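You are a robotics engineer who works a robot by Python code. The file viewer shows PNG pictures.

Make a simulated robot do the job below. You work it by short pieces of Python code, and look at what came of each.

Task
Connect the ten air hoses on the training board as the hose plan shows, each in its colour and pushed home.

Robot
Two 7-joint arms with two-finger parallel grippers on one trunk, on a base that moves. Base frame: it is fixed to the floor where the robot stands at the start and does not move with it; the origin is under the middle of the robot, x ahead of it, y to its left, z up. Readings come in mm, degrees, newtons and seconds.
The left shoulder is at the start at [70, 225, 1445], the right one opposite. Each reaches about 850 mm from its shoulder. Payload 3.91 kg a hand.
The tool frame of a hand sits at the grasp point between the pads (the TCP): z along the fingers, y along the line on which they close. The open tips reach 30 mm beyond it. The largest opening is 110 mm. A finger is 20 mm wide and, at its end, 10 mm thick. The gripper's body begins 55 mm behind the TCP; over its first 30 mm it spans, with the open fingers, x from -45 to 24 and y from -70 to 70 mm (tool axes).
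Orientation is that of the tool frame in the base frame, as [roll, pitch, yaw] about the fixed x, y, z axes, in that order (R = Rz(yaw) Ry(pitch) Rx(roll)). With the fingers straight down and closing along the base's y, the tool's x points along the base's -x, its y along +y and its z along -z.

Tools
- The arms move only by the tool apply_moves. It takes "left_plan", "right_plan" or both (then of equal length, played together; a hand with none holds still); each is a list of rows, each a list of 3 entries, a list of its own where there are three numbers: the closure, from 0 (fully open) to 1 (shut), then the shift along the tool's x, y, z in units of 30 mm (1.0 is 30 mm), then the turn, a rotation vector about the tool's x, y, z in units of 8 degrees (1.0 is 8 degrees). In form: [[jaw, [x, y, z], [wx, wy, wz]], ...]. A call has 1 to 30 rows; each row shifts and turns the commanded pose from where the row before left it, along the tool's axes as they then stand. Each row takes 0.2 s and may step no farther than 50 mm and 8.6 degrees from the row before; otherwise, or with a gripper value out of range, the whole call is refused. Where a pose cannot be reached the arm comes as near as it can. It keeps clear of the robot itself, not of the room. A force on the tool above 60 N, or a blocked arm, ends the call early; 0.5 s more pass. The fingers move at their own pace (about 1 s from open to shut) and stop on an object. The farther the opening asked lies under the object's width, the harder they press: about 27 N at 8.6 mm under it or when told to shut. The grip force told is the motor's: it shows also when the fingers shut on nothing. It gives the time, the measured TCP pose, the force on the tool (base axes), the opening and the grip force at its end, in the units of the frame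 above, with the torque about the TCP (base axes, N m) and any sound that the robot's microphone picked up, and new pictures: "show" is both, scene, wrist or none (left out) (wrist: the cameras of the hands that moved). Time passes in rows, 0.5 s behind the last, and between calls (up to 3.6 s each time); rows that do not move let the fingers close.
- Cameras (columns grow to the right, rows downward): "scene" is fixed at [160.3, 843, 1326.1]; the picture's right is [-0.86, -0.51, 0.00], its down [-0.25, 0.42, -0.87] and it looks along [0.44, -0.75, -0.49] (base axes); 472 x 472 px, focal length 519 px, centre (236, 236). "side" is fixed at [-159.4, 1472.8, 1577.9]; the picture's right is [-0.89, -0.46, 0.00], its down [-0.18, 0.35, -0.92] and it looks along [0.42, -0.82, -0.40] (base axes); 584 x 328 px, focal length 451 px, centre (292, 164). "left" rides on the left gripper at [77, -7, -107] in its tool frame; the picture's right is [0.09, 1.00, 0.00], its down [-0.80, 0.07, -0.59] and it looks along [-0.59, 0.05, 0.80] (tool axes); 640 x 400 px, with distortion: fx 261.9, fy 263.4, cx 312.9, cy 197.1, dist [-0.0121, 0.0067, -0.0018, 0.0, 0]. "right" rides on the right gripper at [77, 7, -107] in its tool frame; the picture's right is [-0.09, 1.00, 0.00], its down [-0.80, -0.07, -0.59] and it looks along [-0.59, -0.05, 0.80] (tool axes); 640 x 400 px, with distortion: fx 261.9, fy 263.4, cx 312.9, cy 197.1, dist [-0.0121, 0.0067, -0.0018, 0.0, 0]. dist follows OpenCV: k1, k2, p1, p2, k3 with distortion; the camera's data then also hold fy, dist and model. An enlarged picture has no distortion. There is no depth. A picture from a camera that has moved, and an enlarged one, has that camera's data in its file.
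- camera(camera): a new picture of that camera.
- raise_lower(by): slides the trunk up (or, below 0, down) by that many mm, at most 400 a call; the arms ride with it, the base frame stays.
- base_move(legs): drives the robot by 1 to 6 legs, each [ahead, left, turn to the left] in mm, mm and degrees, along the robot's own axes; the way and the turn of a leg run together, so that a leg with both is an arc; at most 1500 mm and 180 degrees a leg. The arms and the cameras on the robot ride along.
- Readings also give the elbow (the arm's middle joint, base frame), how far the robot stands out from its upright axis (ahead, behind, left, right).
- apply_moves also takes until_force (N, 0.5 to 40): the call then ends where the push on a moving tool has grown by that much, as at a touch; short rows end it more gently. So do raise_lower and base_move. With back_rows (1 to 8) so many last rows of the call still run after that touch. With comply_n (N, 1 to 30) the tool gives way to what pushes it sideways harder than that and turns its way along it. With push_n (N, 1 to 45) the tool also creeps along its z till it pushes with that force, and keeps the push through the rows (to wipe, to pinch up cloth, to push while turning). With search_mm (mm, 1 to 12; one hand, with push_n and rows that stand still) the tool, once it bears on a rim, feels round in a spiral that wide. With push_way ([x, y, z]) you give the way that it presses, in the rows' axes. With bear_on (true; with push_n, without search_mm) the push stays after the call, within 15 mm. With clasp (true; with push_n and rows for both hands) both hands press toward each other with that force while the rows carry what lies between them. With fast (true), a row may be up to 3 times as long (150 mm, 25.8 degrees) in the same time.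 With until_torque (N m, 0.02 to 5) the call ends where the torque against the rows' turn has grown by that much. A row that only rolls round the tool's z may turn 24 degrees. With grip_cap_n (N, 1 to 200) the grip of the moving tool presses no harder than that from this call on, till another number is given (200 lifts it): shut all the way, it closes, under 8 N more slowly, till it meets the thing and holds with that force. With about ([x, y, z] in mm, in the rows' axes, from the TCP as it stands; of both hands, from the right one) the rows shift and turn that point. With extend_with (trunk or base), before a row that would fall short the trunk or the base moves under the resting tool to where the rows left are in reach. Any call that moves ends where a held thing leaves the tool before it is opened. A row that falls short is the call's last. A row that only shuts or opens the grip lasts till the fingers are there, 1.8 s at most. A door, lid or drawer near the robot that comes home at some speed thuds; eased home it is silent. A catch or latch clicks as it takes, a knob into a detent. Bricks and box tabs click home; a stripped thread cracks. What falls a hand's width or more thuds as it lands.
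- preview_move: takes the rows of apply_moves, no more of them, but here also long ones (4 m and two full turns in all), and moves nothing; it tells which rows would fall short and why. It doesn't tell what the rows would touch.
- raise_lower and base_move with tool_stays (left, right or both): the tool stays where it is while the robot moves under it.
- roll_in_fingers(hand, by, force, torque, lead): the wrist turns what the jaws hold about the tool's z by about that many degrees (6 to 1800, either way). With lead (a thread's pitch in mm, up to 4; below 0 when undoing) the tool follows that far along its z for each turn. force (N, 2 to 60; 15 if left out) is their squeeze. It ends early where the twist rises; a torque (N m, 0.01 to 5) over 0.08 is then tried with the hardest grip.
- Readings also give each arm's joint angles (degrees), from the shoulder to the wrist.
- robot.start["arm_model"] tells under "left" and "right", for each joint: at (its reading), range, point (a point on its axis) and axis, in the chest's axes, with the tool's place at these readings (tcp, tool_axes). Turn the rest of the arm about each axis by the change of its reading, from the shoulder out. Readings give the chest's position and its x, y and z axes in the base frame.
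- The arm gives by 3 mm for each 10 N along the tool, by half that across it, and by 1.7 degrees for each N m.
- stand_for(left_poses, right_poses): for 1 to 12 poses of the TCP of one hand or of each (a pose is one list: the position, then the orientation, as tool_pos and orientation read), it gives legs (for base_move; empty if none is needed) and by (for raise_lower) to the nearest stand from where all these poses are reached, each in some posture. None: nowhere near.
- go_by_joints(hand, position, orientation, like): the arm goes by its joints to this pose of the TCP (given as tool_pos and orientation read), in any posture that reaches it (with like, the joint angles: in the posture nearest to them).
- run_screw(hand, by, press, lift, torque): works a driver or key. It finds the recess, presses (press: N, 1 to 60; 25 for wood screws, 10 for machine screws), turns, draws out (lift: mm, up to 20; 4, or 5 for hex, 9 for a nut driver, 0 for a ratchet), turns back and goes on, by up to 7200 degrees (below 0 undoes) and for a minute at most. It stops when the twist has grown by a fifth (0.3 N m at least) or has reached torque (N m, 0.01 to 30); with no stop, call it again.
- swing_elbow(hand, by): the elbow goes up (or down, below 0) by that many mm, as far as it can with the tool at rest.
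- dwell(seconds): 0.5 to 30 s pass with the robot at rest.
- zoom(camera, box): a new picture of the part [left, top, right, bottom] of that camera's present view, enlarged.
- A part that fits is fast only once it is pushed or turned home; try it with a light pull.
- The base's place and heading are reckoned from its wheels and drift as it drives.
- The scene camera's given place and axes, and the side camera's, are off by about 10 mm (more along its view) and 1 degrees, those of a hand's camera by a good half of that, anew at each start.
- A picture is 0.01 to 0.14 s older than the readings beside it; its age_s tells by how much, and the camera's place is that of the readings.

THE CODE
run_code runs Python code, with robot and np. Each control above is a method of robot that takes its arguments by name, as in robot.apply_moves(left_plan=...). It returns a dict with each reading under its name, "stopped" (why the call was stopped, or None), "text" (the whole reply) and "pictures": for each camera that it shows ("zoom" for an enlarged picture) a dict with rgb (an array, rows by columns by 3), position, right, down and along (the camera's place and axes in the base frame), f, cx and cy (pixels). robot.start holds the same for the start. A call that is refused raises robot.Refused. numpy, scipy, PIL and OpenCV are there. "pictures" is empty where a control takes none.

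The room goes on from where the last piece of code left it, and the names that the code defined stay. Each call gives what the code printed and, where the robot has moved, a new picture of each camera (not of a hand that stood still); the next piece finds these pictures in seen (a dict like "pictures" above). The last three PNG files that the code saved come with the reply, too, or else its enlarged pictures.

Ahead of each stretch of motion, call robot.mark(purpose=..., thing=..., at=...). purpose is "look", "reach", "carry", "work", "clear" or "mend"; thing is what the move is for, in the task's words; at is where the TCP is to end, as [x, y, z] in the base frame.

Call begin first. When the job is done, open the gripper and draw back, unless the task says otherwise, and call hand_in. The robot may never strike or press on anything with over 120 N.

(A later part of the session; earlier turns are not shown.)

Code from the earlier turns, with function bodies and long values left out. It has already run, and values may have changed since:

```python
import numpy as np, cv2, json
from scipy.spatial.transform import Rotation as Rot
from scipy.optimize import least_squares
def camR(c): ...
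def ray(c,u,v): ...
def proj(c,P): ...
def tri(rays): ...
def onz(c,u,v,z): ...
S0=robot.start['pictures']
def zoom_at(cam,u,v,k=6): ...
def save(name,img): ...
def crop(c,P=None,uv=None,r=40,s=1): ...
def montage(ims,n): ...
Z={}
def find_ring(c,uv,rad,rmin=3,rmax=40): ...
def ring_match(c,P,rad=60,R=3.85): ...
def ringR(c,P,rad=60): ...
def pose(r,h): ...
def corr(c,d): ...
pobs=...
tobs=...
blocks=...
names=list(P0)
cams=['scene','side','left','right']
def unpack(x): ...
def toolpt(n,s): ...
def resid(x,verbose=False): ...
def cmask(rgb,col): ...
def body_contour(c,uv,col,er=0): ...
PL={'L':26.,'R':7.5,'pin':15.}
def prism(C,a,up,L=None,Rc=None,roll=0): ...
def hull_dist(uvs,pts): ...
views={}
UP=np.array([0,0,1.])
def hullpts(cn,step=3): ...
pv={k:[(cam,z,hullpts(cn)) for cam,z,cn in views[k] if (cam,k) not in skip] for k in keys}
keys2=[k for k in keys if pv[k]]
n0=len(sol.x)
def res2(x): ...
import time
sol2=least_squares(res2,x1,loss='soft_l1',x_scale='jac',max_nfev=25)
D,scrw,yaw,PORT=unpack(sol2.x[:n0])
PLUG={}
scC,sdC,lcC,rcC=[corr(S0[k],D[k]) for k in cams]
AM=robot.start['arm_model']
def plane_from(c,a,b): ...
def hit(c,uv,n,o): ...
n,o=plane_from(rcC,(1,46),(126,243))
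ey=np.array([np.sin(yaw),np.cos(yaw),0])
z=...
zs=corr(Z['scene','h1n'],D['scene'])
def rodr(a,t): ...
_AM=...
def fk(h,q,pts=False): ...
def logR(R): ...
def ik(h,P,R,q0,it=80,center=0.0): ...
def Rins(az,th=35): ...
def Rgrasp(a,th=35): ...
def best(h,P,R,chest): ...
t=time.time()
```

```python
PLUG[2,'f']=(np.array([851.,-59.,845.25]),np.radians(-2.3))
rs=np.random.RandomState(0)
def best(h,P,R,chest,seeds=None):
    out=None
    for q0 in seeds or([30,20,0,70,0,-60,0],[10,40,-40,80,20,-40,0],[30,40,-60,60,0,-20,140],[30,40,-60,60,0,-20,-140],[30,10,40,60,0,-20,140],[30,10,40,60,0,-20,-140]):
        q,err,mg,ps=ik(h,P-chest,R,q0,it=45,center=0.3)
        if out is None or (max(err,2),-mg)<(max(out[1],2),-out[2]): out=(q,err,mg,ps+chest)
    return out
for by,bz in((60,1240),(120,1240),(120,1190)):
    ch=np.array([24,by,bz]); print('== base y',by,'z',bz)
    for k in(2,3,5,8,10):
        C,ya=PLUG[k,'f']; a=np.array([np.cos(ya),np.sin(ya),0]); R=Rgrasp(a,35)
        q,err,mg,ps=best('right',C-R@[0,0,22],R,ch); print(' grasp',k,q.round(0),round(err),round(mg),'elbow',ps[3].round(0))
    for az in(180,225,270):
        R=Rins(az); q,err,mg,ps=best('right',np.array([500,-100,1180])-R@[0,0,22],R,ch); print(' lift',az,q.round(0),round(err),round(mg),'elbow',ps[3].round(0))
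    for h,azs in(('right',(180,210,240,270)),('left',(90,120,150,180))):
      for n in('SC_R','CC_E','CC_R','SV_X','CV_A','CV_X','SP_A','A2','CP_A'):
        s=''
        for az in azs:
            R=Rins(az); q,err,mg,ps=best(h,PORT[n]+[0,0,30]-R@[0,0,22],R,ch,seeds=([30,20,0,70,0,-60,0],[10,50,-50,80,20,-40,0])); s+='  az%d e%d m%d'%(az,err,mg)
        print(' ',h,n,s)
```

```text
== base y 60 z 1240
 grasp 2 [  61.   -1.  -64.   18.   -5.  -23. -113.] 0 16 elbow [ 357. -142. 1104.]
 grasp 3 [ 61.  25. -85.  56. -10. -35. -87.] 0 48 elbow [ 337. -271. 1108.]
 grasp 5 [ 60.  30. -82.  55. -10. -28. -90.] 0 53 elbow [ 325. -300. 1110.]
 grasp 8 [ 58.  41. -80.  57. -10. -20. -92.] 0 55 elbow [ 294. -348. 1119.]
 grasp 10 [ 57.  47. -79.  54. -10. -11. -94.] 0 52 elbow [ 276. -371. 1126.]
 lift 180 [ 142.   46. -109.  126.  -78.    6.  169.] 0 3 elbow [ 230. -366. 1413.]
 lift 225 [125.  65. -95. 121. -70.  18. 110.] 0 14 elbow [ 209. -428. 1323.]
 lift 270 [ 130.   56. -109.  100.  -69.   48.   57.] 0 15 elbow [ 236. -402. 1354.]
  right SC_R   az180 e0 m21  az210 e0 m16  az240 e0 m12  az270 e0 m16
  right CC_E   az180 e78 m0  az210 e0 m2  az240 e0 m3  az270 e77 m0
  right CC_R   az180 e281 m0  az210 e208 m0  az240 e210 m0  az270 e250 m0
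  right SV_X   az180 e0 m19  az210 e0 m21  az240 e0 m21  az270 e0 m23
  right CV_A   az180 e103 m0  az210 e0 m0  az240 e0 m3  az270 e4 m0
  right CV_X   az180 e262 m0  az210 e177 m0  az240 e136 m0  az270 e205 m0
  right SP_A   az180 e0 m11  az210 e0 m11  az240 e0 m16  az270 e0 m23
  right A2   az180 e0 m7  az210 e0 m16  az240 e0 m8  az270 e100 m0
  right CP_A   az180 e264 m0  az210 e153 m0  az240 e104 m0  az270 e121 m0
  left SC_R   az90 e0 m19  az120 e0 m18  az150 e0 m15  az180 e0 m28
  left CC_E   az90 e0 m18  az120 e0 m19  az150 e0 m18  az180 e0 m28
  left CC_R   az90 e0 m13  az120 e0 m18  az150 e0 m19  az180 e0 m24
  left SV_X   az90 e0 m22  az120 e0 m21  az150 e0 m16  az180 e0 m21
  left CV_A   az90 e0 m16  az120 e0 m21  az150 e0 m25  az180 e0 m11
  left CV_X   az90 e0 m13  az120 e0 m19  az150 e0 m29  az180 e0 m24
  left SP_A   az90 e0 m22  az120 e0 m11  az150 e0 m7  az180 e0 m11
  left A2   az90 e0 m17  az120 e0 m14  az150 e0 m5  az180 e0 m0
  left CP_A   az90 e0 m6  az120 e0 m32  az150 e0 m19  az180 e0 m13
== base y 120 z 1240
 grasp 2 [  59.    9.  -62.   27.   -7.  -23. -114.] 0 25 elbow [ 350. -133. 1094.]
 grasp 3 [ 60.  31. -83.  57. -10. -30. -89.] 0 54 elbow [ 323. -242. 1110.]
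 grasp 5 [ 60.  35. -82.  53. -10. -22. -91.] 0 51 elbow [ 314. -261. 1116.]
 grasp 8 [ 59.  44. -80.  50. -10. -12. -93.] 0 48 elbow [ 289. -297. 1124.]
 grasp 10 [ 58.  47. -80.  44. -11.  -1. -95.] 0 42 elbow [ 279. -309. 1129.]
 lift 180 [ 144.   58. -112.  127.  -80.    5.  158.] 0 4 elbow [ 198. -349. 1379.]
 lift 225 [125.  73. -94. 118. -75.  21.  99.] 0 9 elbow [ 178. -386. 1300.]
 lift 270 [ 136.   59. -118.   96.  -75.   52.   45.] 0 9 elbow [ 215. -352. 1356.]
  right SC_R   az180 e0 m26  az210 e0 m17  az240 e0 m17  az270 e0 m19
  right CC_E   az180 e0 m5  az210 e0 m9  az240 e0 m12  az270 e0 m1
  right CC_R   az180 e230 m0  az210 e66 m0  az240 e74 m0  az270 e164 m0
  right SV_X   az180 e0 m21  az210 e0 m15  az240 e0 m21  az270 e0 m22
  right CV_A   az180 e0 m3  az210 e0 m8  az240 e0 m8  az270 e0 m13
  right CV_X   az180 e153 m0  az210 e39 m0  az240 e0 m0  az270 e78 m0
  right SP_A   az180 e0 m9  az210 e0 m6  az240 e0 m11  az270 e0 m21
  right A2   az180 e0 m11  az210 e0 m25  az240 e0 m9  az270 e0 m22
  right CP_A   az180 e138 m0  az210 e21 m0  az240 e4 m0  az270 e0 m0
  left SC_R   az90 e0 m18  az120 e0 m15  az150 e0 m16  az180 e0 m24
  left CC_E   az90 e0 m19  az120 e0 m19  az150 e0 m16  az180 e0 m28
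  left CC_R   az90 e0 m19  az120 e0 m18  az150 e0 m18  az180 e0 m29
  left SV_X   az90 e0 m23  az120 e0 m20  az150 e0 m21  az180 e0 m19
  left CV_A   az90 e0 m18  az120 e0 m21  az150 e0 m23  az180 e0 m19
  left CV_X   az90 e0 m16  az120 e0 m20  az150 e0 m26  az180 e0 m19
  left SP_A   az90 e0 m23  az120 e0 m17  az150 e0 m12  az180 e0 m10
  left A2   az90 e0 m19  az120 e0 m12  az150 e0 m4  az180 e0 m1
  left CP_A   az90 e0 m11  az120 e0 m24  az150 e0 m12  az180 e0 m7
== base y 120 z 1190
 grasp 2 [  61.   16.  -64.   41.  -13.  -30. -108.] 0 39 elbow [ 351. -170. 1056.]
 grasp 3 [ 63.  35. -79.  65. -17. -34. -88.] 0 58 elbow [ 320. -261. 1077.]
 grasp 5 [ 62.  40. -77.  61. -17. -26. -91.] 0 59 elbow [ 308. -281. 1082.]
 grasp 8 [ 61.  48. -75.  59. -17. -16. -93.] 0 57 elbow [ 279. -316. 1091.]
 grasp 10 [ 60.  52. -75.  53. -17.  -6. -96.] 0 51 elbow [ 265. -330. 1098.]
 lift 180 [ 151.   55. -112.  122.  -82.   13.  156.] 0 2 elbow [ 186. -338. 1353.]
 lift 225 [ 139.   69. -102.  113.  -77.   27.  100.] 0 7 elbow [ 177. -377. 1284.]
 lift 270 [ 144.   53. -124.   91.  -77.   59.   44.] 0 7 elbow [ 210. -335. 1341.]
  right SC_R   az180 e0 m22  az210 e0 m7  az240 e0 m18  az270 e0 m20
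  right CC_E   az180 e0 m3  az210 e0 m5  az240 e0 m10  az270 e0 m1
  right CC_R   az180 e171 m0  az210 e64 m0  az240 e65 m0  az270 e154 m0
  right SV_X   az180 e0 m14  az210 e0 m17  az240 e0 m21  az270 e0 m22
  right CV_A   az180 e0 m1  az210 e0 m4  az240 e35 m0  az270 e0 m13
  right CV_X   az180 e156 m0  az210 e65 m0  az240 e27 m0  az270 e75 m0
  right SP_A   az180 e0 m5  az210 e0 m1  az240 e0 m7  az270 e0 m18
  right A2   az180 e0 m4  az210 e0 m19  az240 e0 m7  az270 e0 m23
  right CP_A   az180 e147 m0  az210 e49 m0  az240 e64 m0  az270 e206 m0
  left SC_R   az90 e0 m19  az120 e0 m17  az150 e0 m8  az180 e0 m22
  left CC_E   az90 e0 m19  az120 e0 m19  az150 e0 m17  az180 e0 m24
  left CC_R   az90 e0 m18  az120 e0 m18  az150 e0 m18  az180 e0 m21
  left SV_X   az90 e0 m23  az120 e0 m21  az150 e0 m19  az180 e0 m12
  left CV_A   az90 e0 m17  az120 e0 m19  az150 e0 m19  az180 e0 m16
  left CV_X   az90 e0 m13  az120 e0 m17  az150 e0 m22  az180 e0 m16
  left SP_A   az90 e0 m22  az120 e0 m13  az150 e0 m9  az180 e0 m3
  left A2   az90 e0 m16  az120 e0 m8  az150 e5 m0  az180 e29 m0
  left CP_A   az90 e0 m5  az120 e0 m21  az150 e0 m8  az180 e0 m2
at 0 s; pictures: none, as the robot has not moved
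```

```python
def Rz(d): return Rot.from_euler('z',d,degrees=True).as_matrix()
def bestS(h,P,R,st,seeds=None):
    ch=np.array([st[0],st[1],st[3]]); Rb=Rz(st[2])
    q,err,mg,ps=best(h,Rb.T@(P-ch),Rb.T@R,np.zeros(3),seeds)
    return q,err,mg,ps@Rb.T+ch
roles=[('right','CC_E',240),('left','CV_A',100),('left','CC_R',110),('right','CV_B',210),('left','SC_E',110),('right','SV_B',260),('right','SC_R',260),('left','SV_A',150),('right','CV_P',225),('left','A2',150),('left','SV_P',150),('right','A3',200),('left','CV_X',100),('right','CP_A',205),('right','SV_X',265),('left','SP_A',165),('left','CP_P',160),('right','A1',200),('right','SP_P',200),('left','A4',160)]
for st in((40,150,10,1330),(40,190,10,1300),(40,160,15,1330),(40,200,5,1280),(40,130,15,1350)):
    print('==',st)
    for k in(2,3,5,8,10):
        C,ya=PLUG[k,'f']; a=np.array([np.cos(ya),np.sin(ya),0]); R=Rgrasp(a,35)
        q,err,mg,ps=bestS('right',C-R@[0,0,22],R,st); print(' grasp',k,q.round(0),round(err),round(mg),'elbow',ps[3].round(0))
    for az in(225,270):
        R=Rins(az); q,err,mg,ps=bestS('right',np.array([520,-60,1180])-R@[0,0,22],R,st); print(' lift',az,q.round(0),round(err),round(mg),'elbow',ps[3].round(0))
    s=''
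    for h,n,az in roles:
        R=Rins(az); q,err,mg,ps=bestS(h,PORT[n]+[0,0,20]-R@[0,0,22],R,st,seeds=([30,20,0,70,0,-60,0],[10,50,-50,80,20,-40,0],[60,0,-50,80,20,-40,0])); s+=' %s %s e%d m%d |'%(h[0],n,err,mg)
    print(s)
r=robot.preview_move(right_plan=[[0,[0,0,-1],[0,0,0]]]); print({k:v for k,v in r.items() if k!='pictures'})
save('a.png',robot.zoom(camera='right',box=[200,0,520,130])['pictures']['zoom']['rgb'])
```

```text
== (40, 150, 10, 1330)
 grasp 2 [  48.   23.  -64.   32.    0.  -17. -107.] 0 30 elbow [ 373. -123. 1147.]
 grasp 3 [  30.   36.  -46.   56.    2.  -24. -117.] 0 54 elbow [ 309. -196. 1120.]
 grasp 5 [  36.   42.  -56.   50.   -1.  -15. -107.] 0 48 elbow [ 321. -221. 1148.]
 grasp 8 [ 40.  50. -68.  42.   0.  -3. -95.] 0 40 elbow [ 319. -248. 1175.]
 grasp 10 [ 40.  49. -65.  29.  -1.  10. -99.] 0 27 elbow [ 321. -245. 1173.]
 lift 225 [ 42.  99. -27. 131. -61.  13.  98.] 0 13 elbow [ 181. -355. 1372.]
 lift 270 [107.  81. -92. 106. -81.  35.  43.] 0 3 elbow [ 256. -338. 1350.]
 r CC_E e0 m26 | l CV_A e0 m22 | l CC_R e0 m18 | r CV_B e0 m18 | l SC_E e0 m16 | r SV_B e0 m25 | r SC_R e0 m21 | l SV_A e0 m30 | r CV_P e0 m27 | l A2 e0 m20 | l SV_P e0 m32 | r A3 e0 m31 | l CV_X e0 m21 | r CP_A e0 m12 | r SV_X e0 m25 | l SP_A e0 m35 | l CP_P e0 m22 | r A1 e0 m32 | r SP_P e0 m14 | l A4 e0 m22 |
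== (40, 190, 10, 1300)
 grasp 2 [ 55.  34. -83.  42.  -4. -18. -88.] 0 40 elbow [ 380. -133. 1154.]
 grasp 3 [ 47.  49. -79.  61.  -0. -24. -89.] 0 59 elbow [ 336. -204. 1162.]
 grasp 5 [ 47.  52. -78.  54.  -1. -13. -89.] 0 52 elbow [ 331. -213. 1167.]
 grasp 8 [ 44.  55. -75.  43.  -1.   0. -90.] 0 41 elbow [ 318. -227. 1170.]
 grasp 10 [ 45.  52. -75.  26.  -1.  15. -91.] 0 24 elbow [ 325. -216. 1163.]
 lift 225 [ 40. 111. -26. 127. -55.  24.  96.] 0 17 elbow [ 143. -307. 1388.]
 lift 270 [ -0. 117.   1. 107. -54.  55.  48.] 0 30 elbow [ 210. -278. 1439.]
 r CC_E e0 m21 | l CV_A e0 m22 | l CC_R e0 m14 | r CV_B e0 m23 | l SC_E e0 m14 | r SV_B e0 m24 | r SC_R e0 m21 | l SV_A e0 m24 | r CV_P e0 m28 | l A2 e0 m18 | l SV_P e0 m26 | r A3 e0 m21 | l CV_X e0 m21 | r CP_A e0 m20 | r SV_X e0 m24 | l SP_A e0 m29 | l CP_P e0 m16 | r A1 e0 m28 | r SP_P e0 m5 | l A4 e0 m22 |
== (40, 160, 15, 1330)
 grasp 2 [ 51.  36. -82.  42.   0. -20. -86.] 0 40 elbow [ 395. -143. 1171.]
 grasp 3 [  28.   46.  -52.   61.    3.  -24. -105.] 0 59 elbow [ 326. -209. 1144.]
 grasp 5 [  29.   49.  -51.   54.    0.  -15. -104.] 0 52 elbow [ 325. -221. 1155.]
 grasp 8 [ 31.  56. -60.  45.   1.  -2. -95.] 0 43 elbow [ 322. -244. 1179.]
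 grasp 10 [ 31.  55. -56.  32.  -1.  11. -99.] 0 30 elbow [ 324. -240. 1176.]
 lift 225 [150. -10. 120. 132.  68.  14. 131.] 0 12 elbow [ 303.   33. 1586.]
 lift 270 [ 14. 113. -14. 113. -53.  48.  50.] 0 31 elbow [ 224. -310. 1447.]
 r CC_E e0 m28 | l CV_A e0 m21 | l CC_R e0 m19 | r CV_B e0 m24 | l SC_E e0 m17 | r SV_B e0 m27 | r SC_R e0 m22 | l SV_A e0 m25 | r CV_P e0 m32 | l A2 e0 m24 | l SV_P e0 m28 | r A3 e0 m26 | l CV_X e0 m20 | r CP_A e0 m18 | r SV_X e0 m27 | l SP_A e0 m31 | l CP_P e0 m24 | r A1 e0 m30 | r SP_P e0 m11 | l A4 e0 m25 |
== (40, 200, 5, 1280)
 grasp 2 [  49.   25.  -55.   39.   -6.  -19. -116.] 0 37 elbow [ 351. -113. 1106.]
 grasp 3 [ 52.  45. -80.  60.  -4. -23. -90.] 0 58 elbow [ 323. -199. 1145.]
 grasp 5 [ 53.  47. -80.  51.  -5. -13. -91.] 0 49 elbow [ 320. -206. 1150.]
 grasp 8 [ 51.  50. -78.  40.  -5.   1. -92.] 0 38 elbow [ 309. -219. 1154.]
 grasp 10 [ 53.  46. -81.  21.  -4.  17. -93.] 0 19 elbow [ 323. -202. 1149.]
 lift 225 [154. -12. 128. 121.  71.  21. 139.] 0 11 elbow [ 259.   40. 1543.]
 lift 270 [ 137.   71. -121.   96.  -83.   46.   35.] 0 1 elbow [ 234. -287. 1357.]
 r CC_E e0 m18 | l CV_A e0 m22 | l CC_R e0 m18 | r CV_B e0 m19 | l SC_E e0 m15 | r SV_B e0 m23 | r SC_R e0 m20 | l SV_A e0 m25 | r CV_P e0 m22 | l A2 e0 m13 | l SV_P e0 m25 | r A3 e0 m19 | l CV_X e0 m21 | r CP_A e0 m17 | r SV_X e0 m22 | l SP_A e0 m24 | l CP_P e0 m10 | r A1 e0 m26 | r SP_P e0 m4 | l A4 e0 m18 |
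== (40, 130, 15, 1350)
 grasp 2 [ 50.  29. -84.  34.   2. -19. -85.] 0 32 elbow [ 399. -138. 1179.]
 grasp 3 [  30.   41.  -55.   57.    6.  -25. -106.] 0 55 elbow [ 334. -216. 1152.]
 grasp 5 [  24.   40.  -37.   51.    1.  -16. -118.] 0 49 elbow [ 317. -220. 1142.]
 grasp 8 [  27.   51.  -50.   45.    1.   -5. -103.] 0 43 elbow [ 319. -258. 1176.]
 grasp 10 [  28.   52.  -52.   33.   -0.    8. -103.] 0 31 elbow [ 322. -260. 1182.]
 lift 225 [149. -13. 126. 135.  66.   8. 132.] 0 9 elbow [ 305.   21. 1599.]
 lift 270 [  8. 108.  -7. 115. -55.  41.  53.] 0 29 elbow [ 242. -345. 1441.]
 r CC_E e0 m29 | l CV_A e0 m21 | l CC_R e0 m19 | r CV_B e0 m20 | l SC_E e0 m18 | r SV_B e0 m27 | r SC_R e0 m22 | l SV_A e0 m29 | r CV_P e0 m30 | l A2 e0 m26 | l SV_P e0 m32 | r A3 e0 m34 | l CV_X e0 m20 | r CP_A e0 m13 | r SV_X e0 m27 | l SP_A e0 m35 | l CP_P e0 m27 | r A1 e0 m32 | r SP_P e0 m17 | l A4 e0 m26 |
{'stopped': None, 'text': "right hand would fall short: row 1 (row 1: the arm would meet the robot's body; short by 24.0 mm and 0.0 degrees; the last pose is in reach with the trunk moved by -50.0 mm; with extend_with the robot looks for a place from which the rows are in reach)", 'right hand would fall short': "row 1 (row 1: the arm would meet the robot's body; short by 24.0 mm and 0.0 degrees; the last pose is in reach with the trunk moved by -50.0 mm; with extend_with the robot looks for a place from which the rows are in reach)"}
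at 0 s; pictures: scene, side, a.png
```

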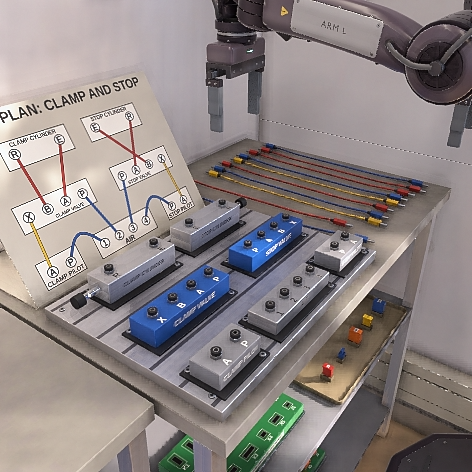

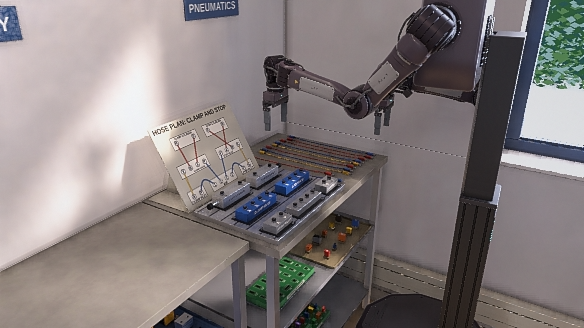

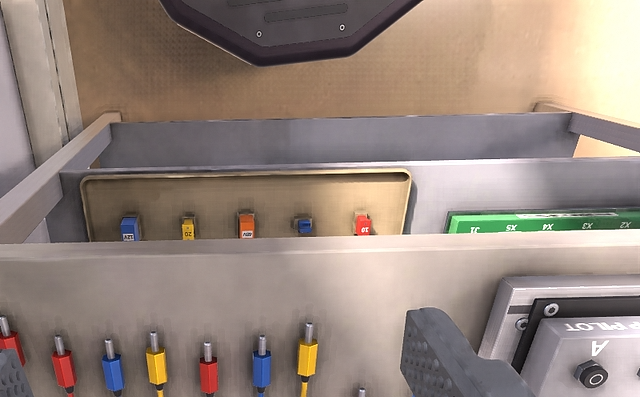

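```python
zz=corr(robot.zoom(camera='right',box=[200,0,520,130])['pictures']['zoom'],D['right'])
for zb in(60,120,180):
    print('base z',zb,[onz(zz,*uv,zb).round(0) for uv in((188,33),(258,66),(348,57),(420,3))])
print('feet',onz(zz,121,113,0),onz(zz,537,103,0))
n=np.cross([364-290,517+345,0],UP);n=n/np.linalg.norm(n)
for zs in(150,200,250): print('low shelf',zs,onz(zz,122,122,zs),onz(zz,570,112,zs))
for zs in(450,500,550): print('mid shelf',zs,onz(zz,62,171,zs),onz(zz,630,157,zs))
print('left table corner',onz(scC,153,405,839),onz(sdC,248,243,839))
print('base top side cam',[onz(sdC,*uv,120).round(0) for uv in((362,310),(390,295))])
```

```text
base z 60 [array([ 206., -174.,   60.]), array([265., -58.,  60.]), array([268., 101.,  60.]), array([205., 218.,  60.])]
base z 120 [array([ 205., -171.,  120.]), array([262., -61., 120.]), array([264.,  88., 120.]), array([204., 199., 120.])]
base z 180 [array([ 205., -169.,  180.]), array([258., -65., 180.]), array([260.,  76., 180.]), array([204., 181., 180.])]
feet [ 318.17 -324.48    0.  ] [384.66 482.92   0.  ]
low shelf 150 [ 316.02 -300.04  150.  ] [380.15 464.34 150.  ]
low shelf 200 [ 310.17 -291.41  200.  ] [371.12 435.15 200.  ]
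low shelf 250 [ 304.31 -282.78  250.  ] [362.09 405.97 250.  ]
mid shelf 450 [ 326.87 -335.34  450.  ] [385.42 379.82 450.  ]
mid shelf 500 [ 317.78 -320.59  500.  ] [372.21 344.27 500.  ]
mid shelf 550 [ 308.68 -305.83  550.  ] [359.   308.71 550.  ]
left table corner [471.6  512.43 839.  ] [473.34 557.23 839.  ]
base top side cam [array([ 301., -131.,  120.]), array([ 214., -297.,  120.])]
at 0 s; pictures: 141_zoom.png
```

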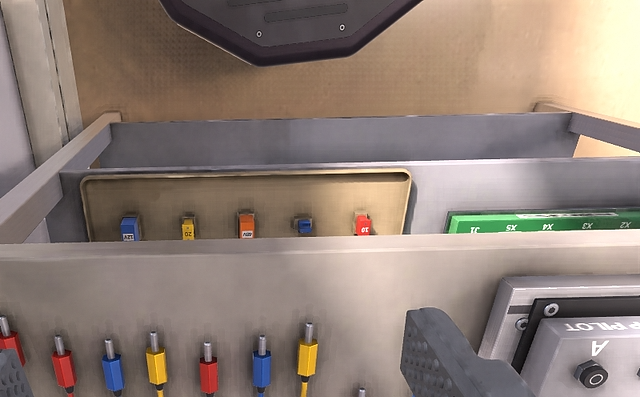

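```python
ST={'r':robot.start}
def upd(r,show=True):
    ST['r']=r
    if show:
        print('t',r['t'],'stopped:',r['stopped'])
        for h in('left','right'):
            print(' ',h,r[h+'_tool_pos'],r[h+'_orientation'],'F',r[h+'_force'],'w',r[h+'_gripper_width'],'gf',r[h+'_gripper_force'],'q',r[h+'_joint angles'],'elb',r[h+'_elbow'])
        print('  chest',r['chest position'],'base',r['robot x, y, heading'],{k:v for k,v in r.items() if k not in robot.start and k!='pictures'})
    return r
robot.mark(purpose='reach',thing='red air hose',at=[833,-58,858])
r=upd(robot.base_move(legs=[[74.6,183.2,12]]))
print(r['text'])
```

```text
t 2.2 stopped: None
  left [629.3, 414.9, 1091.4] [180.0, -0.2, -168.2] F [0.4, 0.5, -0.1] w 110.2 gf 0.0 q [35.8, -9.2, -5.1, 67.2, -18.0, -104.4, 27.0] elb [274.5, 418.4, 1213.0]
  right [352.9, 117.0, 1058.3] [180.0, -0.2, -168.2] F [0.2, 0.4, -0.2] w 110.0 gf 0.0 q [-29.2, 6.6, -17.0, 134.8, -10.2, -105.3, 27.8] elb [48.3, -67.0, 1177.6]
  chest [61.5, 195.2, 1444.9] base [57.5, 193.5, 12.0] {}
t: 2.2
left_tool_pos: [629.3, 414.9, 1091.4]
left_orientation: [180.0, -0.2, -168.2]
left_force: [0.4, 0.5, -0.1]
left_ft_torque: [0.01, 0.01, -0.02]
left_gripper_width: 110.2
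left_gripper_force: 0.0
left_joint angles: [35.8, -9.2, -5.1, 67.2, -18.0, -104.4, 27.0]
left_elbow: [274.5, 418.4, 1213.0]
right_tool_pos: [352.9, 117.0, 1058.3]
right_orientation: [180.0, -0.2, -168.2]
right_force: [0.2, 0.4, -0.2]
right_ft_torque: [0.0, -0.02, -0.01]
right_gripper_width: 110.0
right_gripper_force: 0.0
right_joint angles: [-29.2, 6.6, -17.0, 134.8, -10.2, -105.3, 27.8]
right_elbow: [48.3, -67.0, 1177.6]
trunk travel left (down, up): [-940.0, 0.0]
robot x, y, heading: [57.5, 193.5, 12.0]
stands out: [657.0, 265.0, 289.0, 315.0]
chest position: [61.5, 195.2, 1444.9]
chest axes: [[0.979, 0.2038, -0.0036], [-0.2038, 0.979, -0.0007], [0.0033, 0.0014, 1.0]]
at 2 s; pictures: scene, right, left, side
```

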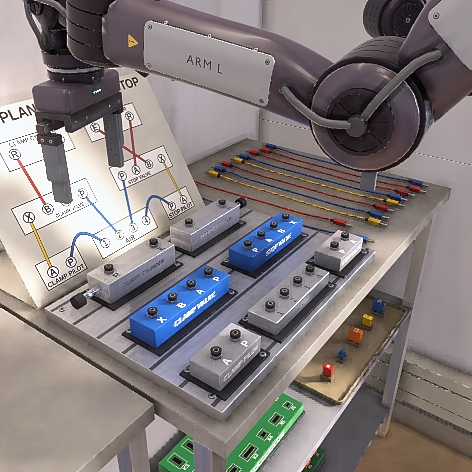

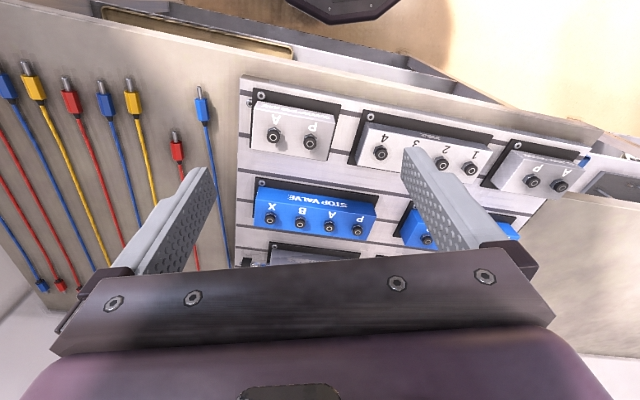

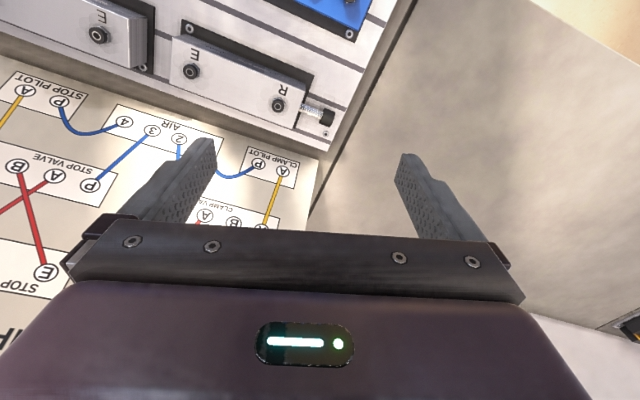

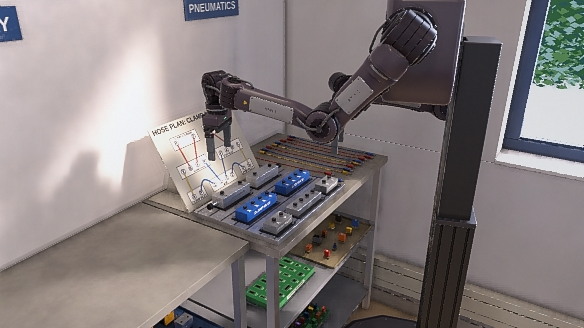

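```python
print(seen['scene']['position'],seen['scene']['along'])
def snap_ports(cam,plist=None,rad=40,verbose=True,thr=0.62):
    """zoom on the visible ports with a hand camera; returns list of (name,zoomdict,uv,score)"""
    c=robot.camera(camera=cam)['pictures'][cam]; cc=corr(c,D[cam]); out=[]; cache=[]
    for n in plist or PORT:
        P=PORT[n]
        if (P-cc['position'])@cc['along']<40: continue
        uv=proj(cc,P)
        if not(8<uv[0]<632 and 8<uv[1]<392): continue
        z=None
        for zc in cache:
            u=proj(corr(zc,D[cam]),P)
            if 70<u[0]<570 and 70<u[1]<330: z=zc
        if z is None: z=zoom_at(cam,*uv,k=5); cache.append(z)
        zc=corr(z,D[cam]); u0=proj(zc,P)
        u,s=ringR(zc,P,rad)
        if verbose: print(cam,n,(u-u0).round(1),'%.2f'%s,end=' | ')
        if s>thr: out.append((n,z,u,s))
    if verbose: print()
    return out
oR=snap_ports('right',rad=60); oL=snap_ports('left',rad=80)
z=zoom_at('scene',95,110); Z['scene','scr1']=z; save('a.png',z['rgb'])
z=zoom_at('right',201,108); Z['right','h1n1']=z; save('b.png',z['rgb'])
```

```text
[ 160.3  843.  1326.1] [ 0.44 -0.75 -0.49]
right CC_E [  3.  -33.4] 0.35 | right CC_R [-39.7  42.3] 0.10 | right SC_R [-9.1 60.2] 0.17 | right SC_E [ 1.7 45.3] 0.23 | right CV_P [-6.  -1.2] 0.82 | right CV_A [-40.1  23.1] 0.30 | right CV_B [-42.3 -22.6] 0.27 | right CV_X [-17.5  -7.1] 0.29 | right SV_X [-8.5 -6.7] 0.90 | right SV_B [-7.8 -5.5] 0.86 | right SV_A [-7.3 -4.5] 0.83 | right SV_P [-7.  -3.7] 0.86 | right CP_P [-5.7  0.6] 0.86 | right CP_A [-7.1  1.9] 0.81 | right SP_A [ -6. -11.] 0.90 | right SP_P [-4.9 -9.3] 0.89 | right A4 [-3.9 -5.4] 0.84 | right A3 [59.9 -1.8] 0.19 | right A2 [-3.8 -2.9] 0.88 | right A1 [-4.3 -1.6] 0.88 | 
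left CC_E [-8.8 -6.7] 0.89 | left CC_R [-6.7 -3.1] 0.89 | left SC_E [-12.6 -11.1] 0.92 |
at 2 s; pictures: a.png, b.png
```

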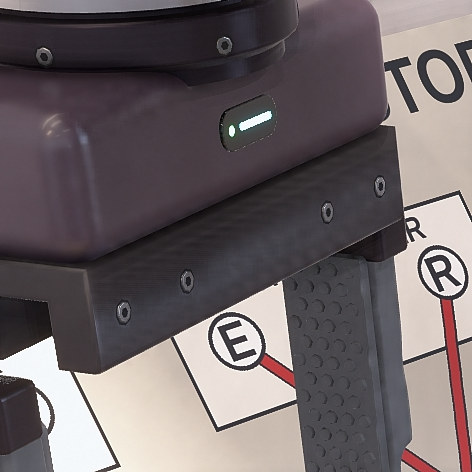

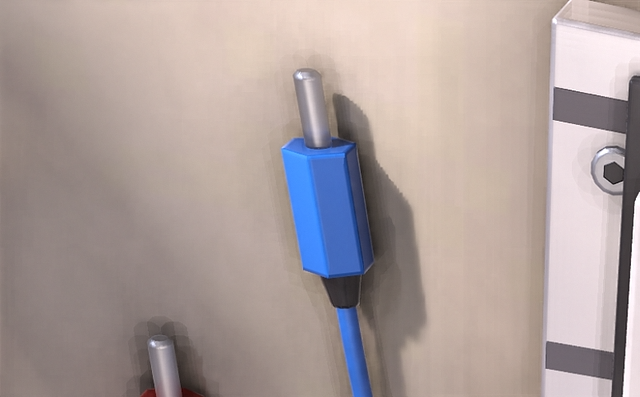

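```python
OB=[]   # dict(cam,pose id,epoch,R,t,f,xy,kind,name,sig)
POSEID={}
def pid(key):
    return POSEID.setdefault(key,len(POSEID))
def addob(cam,z,uv,name,sig,epoch,key=None,T=None):
    OB.append(dict(cam=cams.index(cam),R=camR(z),t=np.array(z['position'],float),f=z['f'],xy=(np.array(uv)-[z['cx'],z['cy']])/z['f'],name=name,sig=sig,ep=epoch,pid=pid(key) if key else -1,T=T))
for cam,z,n,uv in pobs: addob(cam,z,uv,n,0.5,0,(cam,0) if cam in('left','right') else None)
for cam,z,T,n,uv,sg in tobs: addob(cam,z,uv,n,sg*(2 if(cam=='scene' and n[0]=='f') else 1),0,('left',0) if cam=='scene' else None,T)
for cam,o in(('right',oR),('left',oL)):
    for n,z,u,s in o: addob(cam,z,u,n,0.5,1,(cam,1))
TL1=pose(ST['r'],'left')
for i,uv in zip((3,2,1,0),[(124,312.5),(187,281.5),(327.5,212),(380,185.5)]): addob('scene',Z['scene','scr1'],uv,('s',i),1.,1,('left',1),TL1)
SPC={'CC':96,'SC':96,'CV':40,'SV':40,'CP':40,'SP':40,'A':38}
BA={}
def run_ba(verbose=False):
    global D,PORT,T01,scrw,yaw
    npid=len(POSEID); N=len(OB)
    cam=np.array([o['cam'] for o in OB]); Rm=np.array([o['R'] for o in OB]); tt=np.array([o['t'] for o in OB]); xy=np.array([o['xy'] for o in OB])
    w=np.array([o['f']/o['sig'] for o in OB]); ep=np.array([o['ep'] for o in OB]); pi=np.array([o['pid'] for o in OB])
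    istool=np.array([o['T'] is not None for o in OB]); hand=cam>=2
    pidx=np.array([names.index(o['name']) if o['T'] is None else 0 for o in OB])
    ti=np.where(istool)[0]
    def un(x):
        Dm=x[:24].reshape(4,6); s=x[24:28]; ya=x[28]; e=np.array([np.sin(ya),np.cos(ya),0]); P={}; i=29
        for b,l in blocks.items():
            for k,n in enumerate(l): P[n]=x[i:i+3]+e*x[i+3]*k
            i+=4
        return Dm,s,ya,P,x[i:i+3],x[i+3:].reshape(-1,6)
    def f(x,raw=False):
        Dm,s,ya,P,T,pn=un(x); X=np.array([P[n] for n in names])[pidx]
        R01=Rz(T[2]); t01=np.array([T[0],T[1],0])
        pn=np.r_[pn,np.zeros((1,6))]
        for j in ti:
            o=OB[j]; X[j]=o['T'][0]+o['T'][1]@toolpt(o['name'],s)
            if not hand[j]:
                X[j]+=pn[pi[j],:3]
                if ep[j]==0: X[j]=R01@X[j]+t01
        # into the frame in which the camera's place was reported
        old=(~hand)|((ep==0)&~istool); X[old]=(X[old]-t01)@R01
        V=X-tt; k=hand&~istool
        V[k]=V[k]-pn[pi[k],:3]-np.cross(np.radians(pn[pi[k],3:]),V[k])
        Q=np.einsum('nij,nj->ni',Rm,V)-Dm[cam,:3]
        Rd=Rot.from_rotvec(np.radians(Dm[:,3:])).as_matrix()
        Q=np.einsum('nji,nj->ni',Rd[cam],Q)
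        e=(Q[:,:2]/Q[:,2:]-xy)*w[:,None]
        if raw: return e
        r=[e.ravel(),(Dm/np.array([[8,8,12,1,1,1]]*2+[[4,4,4,.55,.55,.55]]*2)).ravel(),(pn[:-1]/[.4,.4,.4,.08,.08,.08]).ravel(),T/[10,10,1]]
        r.append([(P[a][2]-P[b][2])/0.15 for a,b in(('CC_E','SC_E'),('CV_P','SV_P'),('CP_P','SP_P'))])
        r.append([(np.linalg.norm(P[l[0]]-P[l[1]])-SPC[b])/0.1 for b,l in blocks.items()])
        return np.concatenate(r)
    x=BA.get('x',np.r_[sol2.x[:n0],0,0,0]); x=np.r_[x,np.zeros(60+6*npid-len(x))]
    s=least_squares(f,x,loss='soft_l1',x_scale='jac',max_nfev=20); BA['x']=s.x
    Dm,scrw,yaw,PORT,T01,pn=un(s.x); D={c:Dm[i] for i,c in enumerate(cams)}; BA['pn']=pn
    e=f(s.x,True); print('BA rms',np.sqrt((e**2).mean()).round(2),'max',np.abs(e).max().round(1),'T01',T01,'yaw',np.degrees(yaw).round(2))
    if verbose:
        print(D,scrw);print(pn)
        for n in PORT: print(n,PORT[n],end=' ')
        print()
def W(z,cam,epoch=1):
    """calibrated camera in the present frame"""
    c=corr(z,D[cam])
    if cam in('scene','side') or epoch==0:
        R01=Rz(T01[2]); c['position']=R01@c['position']+[T01[0],T01[1],0]
        for k in('right','down','along'): c[k]=R01@c[k]
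    return c
run_ba(True)
```

```text
BA rms 0.51 max 2.4 T01 [-0.39 -0.01 -0.07] yaw 4.81
{'scene': array([ 0.71, -2.94, -5.71, -0.51, -0.35, -0.86]), 'side': array([-18.78,  -0.3 , -40.37,  -0.16,   0.14,  -0.65]), 'left': array([ 2.72,  4.44, -2.83,  0.33, -0.49,  0.11]), 'right': array([ 2.78, -3.89,  3.91,  0.  ,  0.28,  1.14])} [ 22.77 -62.73  45.87  25.14]
[[-0.08  0.11  0.4   0.05  0.01 -0.1 ]
 [-0.19 -0.16 -0.31  0.    0.   -0.02]
 [ 1.54 -0.04 -0.   -0.05 -0.03  0.39]
 [ 0.03  0.37 -0.01  0.09 -0.02  0.16]]
CC_E [645.83 288.6  907.02] CC_R [653.88 384.23 907.02] SC_R [630.42 105.4  907.04] SC_E [638.47 201.02 907.04] CV_P [527.04 306.64 901.2 ] CV_A [530.39 346.47 901.2 ] CV_B [533.75 386.31 901.2 ] CV_X [537.1  426.15 901.2 ] SV_X [508.29  83.49 901.22] SV_B [511.65 123.36 901.22] SV_A [515.01 163.23 901.22] SV_P [518.36 203.1  901.22] CP_P [420.87 403.92 897.41] CP_A [424.22 443.76 897.41] SP_A [394.05  85.12 897.42] SP_P [397.4  124.96 897.42] A4 [404.35 207.69 893.37] A3 [407.54 245.54 893.37] A2 [410.72 283.4  893.37] A1 [413.91 321.25 893.37]
at 2 s; pictures: none, as the robot has not moved
```

```python
PL['L']=23.8;PL['R']=6.87; ZP=845.3
def fit_table_plug(vs,C0,ya0,zfix=ZP):
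    def f(x):
        V=prism(np.array([x[0],x[1],zfix if zfix else x[3]]),np.array([np.cos(x[2]),np.sin(x[2]),0]),UP,roll=30)
        return np.concatenate([(hull_dist(proj(c,V),pts)+0.5) for c,pts in vs]+[[(x[2]-ya0)/0.1]])
    s=least_squares(f,[C0[0],C0[1],ya0]+([] if zfix else [C0[2]]),loss='soft_l1'); 
    return np.array([s.x[0],s.x[1],zfix if zfix else s.x[3]]),s.x[2],np.sqrt((s.fun**2).mean())
for k in keys2:
    C,ya,e=fit_table_plug([(W(z,cam,0),pts) for cam,z,pts in pv[k]],*PLUG[k]); PLUG[k]=(C,ya)
c=W(Z['right','h1n1'],'right'); cn=body_contour(c,np.array([325,210]),'blue'); C,ya,e=fit_table_plug([(c,hullpts(cn))],PLUG[1,'n'][0],0.03); PLUG[1,'n']=(C,ya); print(C,np.degrees(ya),e)
cam,z,cn=views[2,'f'][0]; C,ya,e=fit_table_plug([(W(z,cam,0),hullpts(cn))],*PLUG[2,'f']); PLUG[2,'f']=(C,ya); print(C,np.degrees(ya),e,np.linalg.norm(C-PLUG[2,'n'][0]))

from scipy.interpolate import CubicSpline, PchipInterpolator
from scipy.spatial.transform import RotationSpline, Slerp
def Rpl(az,phi,th=35):
    """hand holding a plug whose pin points phi below the horizontal, towards azimuth az"""
    return Rz(az)@Rot.from_euler('y',phi,degrees=True).as_matrix()@Rgrasp(np.array([1.,0,0]),th)
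def dense(wps,n=300):
    P=np.array([w[0] for w in wps],float); Rs=Rot.from_matrix(np.array([w[1] for w in wps]))
    d=[max(np.linalg.norm(P[i+1]-P[i])/45,np.degrees((Rs[i].inv()*Rs[i+1]).magnitude())/8,0.05) for i in range(len(P)-1)]
    s=np.r_[0,np.cumsum(d)]; u=np.linspace(0,s[-1],n)
    Pd=PchipInterpolator(s,P)(u); Rd=(RotationSpline(s,Rs) if len(wps)>2 else Slerp(s,Rs))(u)
    return Pd,Rd
def timed(wps,vmax=40,wmax=7.5,nrows=None,minrows=2):
    Pd,Rd=dense(wps)
    d=np.maximum(np.linalg.norm(np.diff(Pd,axis=0),axis=1)/vmax,np.degrees((Rd[:-1].inv()*Rd[1:]).magnitude())/wmax)+1e-9
    s=np.r_[0,np.cumsum(d)]
    def prof(N):
        i=np.arange(N); return np.minimum(1,np.minimum((i+1)/2.6,(N-i)/3.2))
    N=minrows
    while prof(N).sum()<s[-1]: N+=1
    N=max(N,nrows or 0); v=prof(N); u=np.cumsum(v)/v.sum()*s[-1]; u=np.minimum(u,s[-1])
    Pn=np.c_[[np.interp(u,s,Pd[:,k]) for k in range(3)]].T; Rn=Slerp(s,Rd)(u).as_matrix()
    return list(zip(Pn,Rn))
def torows(start,poses,jaw):
    P,R=start; rows=[]; jaws=np.broadcast_to(jaw,(len(poses),))
    for (p,r),j in zip(poses,jaws):
        rows.append([float(j),(R.T@(p-P)/30).tolist(),(np.degrees(Rot.from_matrix(R.T@r).as_rotvec())/8).tolist()]); P,R=p,r
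    return rows
def jaw(w): return float(np.clip(1-w/110,0,1))
def cur(h): return pose(ST['r'],h)
# clearance of the hand against fixed things
HP=np.array([[sx*10,sy,z] for sx in(-1,1) for sy in(-22,22) for z in(30,0,-30)]+[[x,y,z] for x in(-23,24) for y in(-62,62) for z in(-55,-85,-100)]+[[-45,y,z] for y in(-62,0,62) for z in(-55,-85)]+[[84+a,b,-117+c] for a in(-17,17) for b in(-20,20) for c in(-17,17)],float)
def clear_pts(X,rad=0):
    ey=np.array([np.sin(yaw),np.cos(yaw),0]); ex=np.array([np.cos(yaw),-np.sin(yaw),0])
    X=np.atleast_2d(X); a=(X-[716,38,839])@ex; b=(X-[716,38,839])@ey; z=X[:,2]-839
    out={}
    out['table']=np.where(a>-400,z,np.hypot(np.maximum(z,0),-400-a))
    db=np.c_[np.maximum(np.maximum(-372-a,a+35),0),np.maximum(np.maximum(-22-b,b-440),0),np.maximum(z-16,0)]; out['board']=np.linalg.norm(db,axis=1)
    dd=[]
    for bl,l in blocks.items():
        p0,p1=PORT[l[0]],PORT[l[-1]]; m=(p0+p1)/2; hl=np.linalg.norm(p1-p0)/2+25
        dd.append(np.linalg.norm(np.c_[np.maximum(np.abs((X-m)@ex)-25,0),np.maximum(np.abs((X-m)@ey)-hl,0),np.maximum(X[:,2]-m[2]+12,0)],axis=1))
    out['blocks']=np.min(dd,0)
    nrm=(-a*0.86+z*0.51); along=a*0.51+z*0.86
    out['plan']=np.linalg.norm(np.c_[np.maximum(nrm,0),np.maximum(np.maximum(-b,b-445),0),np.maximum(along-312,0)],axis=1)
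    out['wallR']=X[:,1]+393+(X[:,0]-274)*0.084; out['wallB']=195-a
    return {k:float((v-rad).min()) for k,v in out.items()}
def check(poses,label=''):
    m={}
    for i,(p,R) in enumerate(poses):
        for c in(clear_pts(p+HP@R.T),clear_pts(np.array([p-R[:,2]*150,p-R[:,2]*195]),55)):
            for k,v in c.items():
                if k not in m or v<m[k][0]: m[k]=(round(v),i)
    print(label,len(poses),'rows; clearance',m)
def chest():
    r=ST['r']; return np.array(r['chest position']),np.array(r['chest axes']).T
def simq(h,poses,dz=0,every=3):
    c,Rc=chest(); c=c+[0,0,dz]; q=np.array(ST['r'][h+'_joint angles'])
    for i,(p,R) in enumerate(poses):
        q,err,mg,ps=ik(h,Rc.T@(p-c),Rc.T@R,q,it=16,center=0.15)
        if i%every==0 or i==len(poses)-1: print('  ',i,q.round(0),round(err),round(mg),'elbow',(Rc@ps[3]+c).round(0))
C,ya=PLUG[2,'f']; a=np.array([np.cos(ya),np.sin(ya),0]); Rg=Rgrasp(a)
print(robot.stand_for(right_poses=[list(C-Rg@[0,0,22])+list(Rot.from_matrix(Rg).as_euler('xyz',degrees=True))])['text'])
print(chest(),cur('right')[1])
```

```text
[388.18  -4.87 845.3 ] 1.1740408053036098 0.4904598275944835
[851.28 -60.8  845.3 ] -2.354147168182812 1.4764771390097586 403.17273164404236
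legs: []
by: -400.0
(array([  61.5,  195.2, 1444.9]), array([[ 0.98, -0.2 ,  0.  ],
       [ 0.2 ,  0.98,  0.  ],
       [-0.  , -0.  ,  1.  ]])) [[-0.98 -0.2  -0.  ]
 [-0.2   0.98 -0.  ]
 [ 0.    0.   -1.  ]]
at 2 s; pictures: scene, side
```

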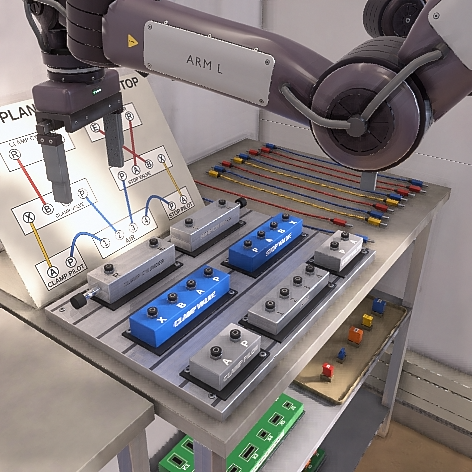

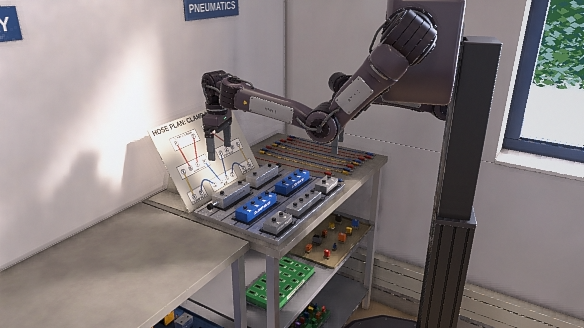

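```python
def prev(h,poses,start=None):
    rows=torows(start or cur(h),poses,0.5)
    if len(rows)>30:
        idx=np.unique(np.round(np.linspace(0,len(poses)-1,30)).astype(int)); rows=torows(start or cur(h),[poses[i] for i in idx],0.5)
    r=robot.preview_move(**{h+'_plan':rows}); print('preview',h,r['text']); return r
dz=np.array([0,0,110.])
az=np.degrees(ya)
wp=[cur('right'),(np.array([520,10,1060.]),Rpl(270,55)),(C-Rg@[0,0,22]+[-20,0,70]+dz,Rg)]
ps=timed(wp); check(ps); simq('right',ps); prev('right',ps)
prev('right',ps+[(C-Rg@[0,0,22]+dz,Rg)])
lift=[(C-Rg@[0,0,22]+dz,Rg),(np.array([760,-58,950.])+dz,Rpl(335,30)),(np.array([640,-55,1060.])+dz,Rpl(280,70)),(np.array([570,-50,1160.])+dz,Rpl(240,90))]
pl=timed(lift); check([(p-dz,R) for p,R in pl]); simq('right',ps+pl); prev('right',ps+pl)
```

```text
26 rows; clearance {'table': (174, 25), 'board': (173, 0), 'blocks': (141, 6), 'plan': (66, 25), 'wallR': (312, 25), 'wallB': (59, 25)}
   0 [ -29.    6.  -16.  134.   -9. -105.   22.] 0 10 elbow [  53.  -61. 1174.]
   3 [ -25.   -1.   -5.  131.   -7. -107.  -13.] 0 8 elbow [  63.  -26. 1165.]
   6 [ -16.   -5.    3.  125.   -2. -110.  -48.] 0 5 elbow [ 103.   -1. 1153.]
   9 [  -7.   -3.    8.  117.   -1. -111.  -76.] 0 4 elbow [ 154.   -1. 1145.]
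   12 [   1.    2.    9.  109.   -5. -107.  -94.] 0 8 elbow [ 197.  -19. 1146.]
   15 [   5.    9.    6.  102.  -12.  -95. -103.] 0 20 elbow [ 224.  -52. 1152.]
   18 [   8.   22.   -2.   95.  -18.  -76. -104.] 0 39 elbow [ 250. -110. 1172.]
   21 [  15.   37.  -19.   84.  -13.  -54. -108.] 0 60 elbow [ 288. -165. 1214.]
   24 [  26.   41.  -34.   70.   -6.  -33. -118.] 0 54 elbow [ 326. -171. 1243.]
   25 [  28.   41.  -37.   67.   -6.  -30. -118.] 0 54 elbow [ 332. -171. 1247.]
preview right right hand would fall short: row 1, 2, 3, 4, 5, 6, 7, 8, 9, 10, 11, 12, 13, 14, 15, 16, 17, 18, 19, 20, 21, 22, 23, 24, 25, 26 (row 1: the arm would meet the robot's body; short by 5.0 mm and 2.0 degrees; another posture of the arm reaches the last pose; with extend_with the robot looks for a place from which the rows are in reach)
preview right right hand would fall short: row 1, 2, 3, 4, 5, 6, 7, 8, 9, 10, 11, 12, 13, 14, 15, 16, 17, 18, 19, 20, 21, 22, 23, 24, 25, 26, 27 (row 1: the arm would meet the robot's body; short by 5.0 mm and 2.0 degrees; another posture of the arm reaches the last pose; with extend_with the robot looks for a place from which the rows are in reach)
 23 rows; clearance {'table': (0, 0), 'board': (65, 0), 'blocks': (99, 0), 'plan': (22, 2), 'wallR': (211, 22), 'wallB': (45, 0)}
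   0 [ -29.    6.  -16.  134.   -9. -105.   22.] 0 10 elbow [  53.  -61. 1174.]
   3 [ -25.   -1.   -5.  131.   -7. -107.  -13.] 0 8 elbow [  63.  -26. 1165.]
   6 [ -16.   -5.    3.  125.   -2. -110.  -48.] 0 5 elbow [ 103.   -1. 1153.]
   9 [  -7.   -3.    8.  117.   -1. -111.  -76.] 0 4 elbow [ 154.   -1. 1145.]
   12 [   1.    2.    9.  109.   -5. -107.  -94.] 0 8 elbow [ 197.  -19. 1146.]
   15 [   5.    9.    6.  102.  -12.  -95. -103.] 0 20 elbow [ 224.  -52. 1152.]
   18 [   8.   22.   -2.   95.  -18.  -76. -104.] 0 39 elbow [ 250. -110. 1172.]
   21 [  15.   37.  -19.   84.  -13.  -54. -108.] 0 60 elbow [ 288. -165. 1214.]
   24 [  26.   41.  -34.   70.   -6.  -33. -118.] 0 54 elbow [ 326. -171. 1243.]
   27 [  34.   36.  -40.   56.   -9.  -31. -114.] 0 54 elbow [ 353. -141. 1244.]
   30 [ 34.  34. -23.  66. -40. -58. -96.] 0 44 elbow [ 358. -139. 1247.]
   33 [ 38.  19.   8.  62. -67. -88. -83.] 0 17 elbow [ 376.  -70. 1233.]
   36 [  38.    4.   31.   71.  -51. -113.  -95.] 0 2 elbow [ 372.    1. 1221.]
   39 [  35.   -0.   32.   84.  -19. -115. -108.] 32 0 elbow [ 354.   16. 1208.]
   42 [  32.   -2.   34.   97.   -1. -115. -107.] 68 0 elbow [ 342.   26. 1201.]
   45 [  33.   -8.   40.  112.    4. -115.  -96.] 93 0 elbow [ 337.   54. 1203.]
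   48 [  35.  -12.   43.  121.    5. -115.  -87.] 104 0 elbow [ 339.   74. 1210.]
preview right right hand would fall short: row 1, 2, 3, 4, 5, 6, 7, 8, 9, 10, 11, 12, 13, 14, 15, 16, 17, 18, 19, 20, 21, 22, 23, 24, 25, 26, 27, 28, 29, 30 (row 1: the arm would meet the robot's body; short by 5.0 mm and 2.0 degrees; another posture of the arm reaches the last pose; with extend_with the robot looks for a place from which the rows are in reach)
at 2 s; pictures: scene, side
```

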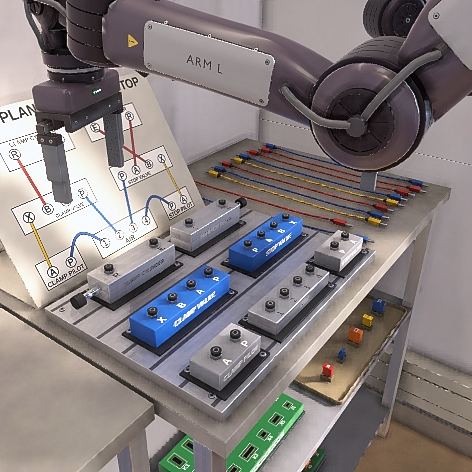

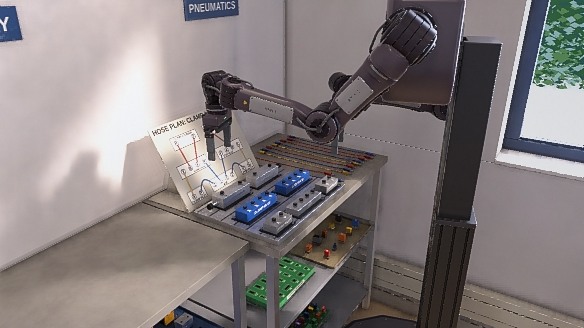

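```python
def Rabr(al,be,ro): return Rz(al)@Rgrasp(np.array([1.,0,0]),be)@Rz(ro)
wp=[cur('right'),(np.array([420,100,1066.]),Rabr(10,72,170)),(np.array([620,10,1075.]),Rabr(3,50,85)),(C-Rg@[0,0,22]+[-25,0,60]+dz,Rg)]
ps=timed(wp); check(ps); simq('right',ps); prev('right',ps)
prev('right',ps+[(C-Rg@[0,0,22]+dz,Rg)])
for end in([(np.array([620,-50,1260.])+dz,Rpl(0,0))],[(np.array([620,-50,1240.])+dz,Rpl(-20,15))],[(np.array([620,-50,1220.])+dz,Rpl(-40,30))]):
    lift=[(C-Rg@[0,0,22]+dz,Rg)]+end
    pl=timed(lift); prev('right',ps[::2]+[ps[-1]]+pl)
print(robot.preview_move(right_plan=torows(cur('right'),ps[::2]+[(C-Rg@[0,0,22],Rg)],0.5))['text'])
```

```text
28 rows; clearance {'table': (164, 27), 'board': (174, 0), 'blocks': (144, 0), 'plan': (60, 24), 'wallR': (312, 27), 'wallB': (64, 27)}
   0 [ -29.    8.  -17.  135.   -9. -103.   26.] 0 9 elbow [  56.  -72. 1174.]
   3 [-28.  17. -12. 135. -12. -85.  22.] 0 9 elbow [  73. -115. 1181.]
   6 [-25.  24.  -6. 131. -19. -70.  14.] 0 13 elbow [  99. -148. 1187.]
   9 [-19.  30.  -3. 125. -29. -63.   5.] 0 19 elbow [ 140. -172. 1193.]
   12 [-10.  39.  -6. 119. -34. -59.  -6.] 0 25 elbow [ 189. -200. 1212.]
   15 [ -0.  47. -15. 111. -33. -55. -21.] 0 33 elbow [ 234. -220. 1238.]
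   18 [ 11.  52. -27. 102. -26. -51. -41.] 0 42 elbow [ 272. -227. 1262.]
   21 [ 22.  53. -40.  91. -16. -45. -65.] 0 53 elbow [ 303. -222. 1275.]
   24 [ 32.  51. -52.  77.  -8. -36. -89.] 0 67 elbow [ 333. -205. 1281.]
   27 [  38.   48.  -59.   67.   -4.  -29. -101.] 0 65 elbow [ 353. -189. 1284.]
preview right every row is in reach
preview right every row is in reach
preview right every row is in reach
preview right every row is in reach
preview right every row is in reach
right hand would fall short: row 15 (row 15: the arm is stretched; short by 45.0 mm and 1.0 degrees; the last pose is in reach with the trunk moved by -150.0 mm; with extend_with the robot looks for a place from which the rows are in reach)
at 2 s; pictures: scene, side
```

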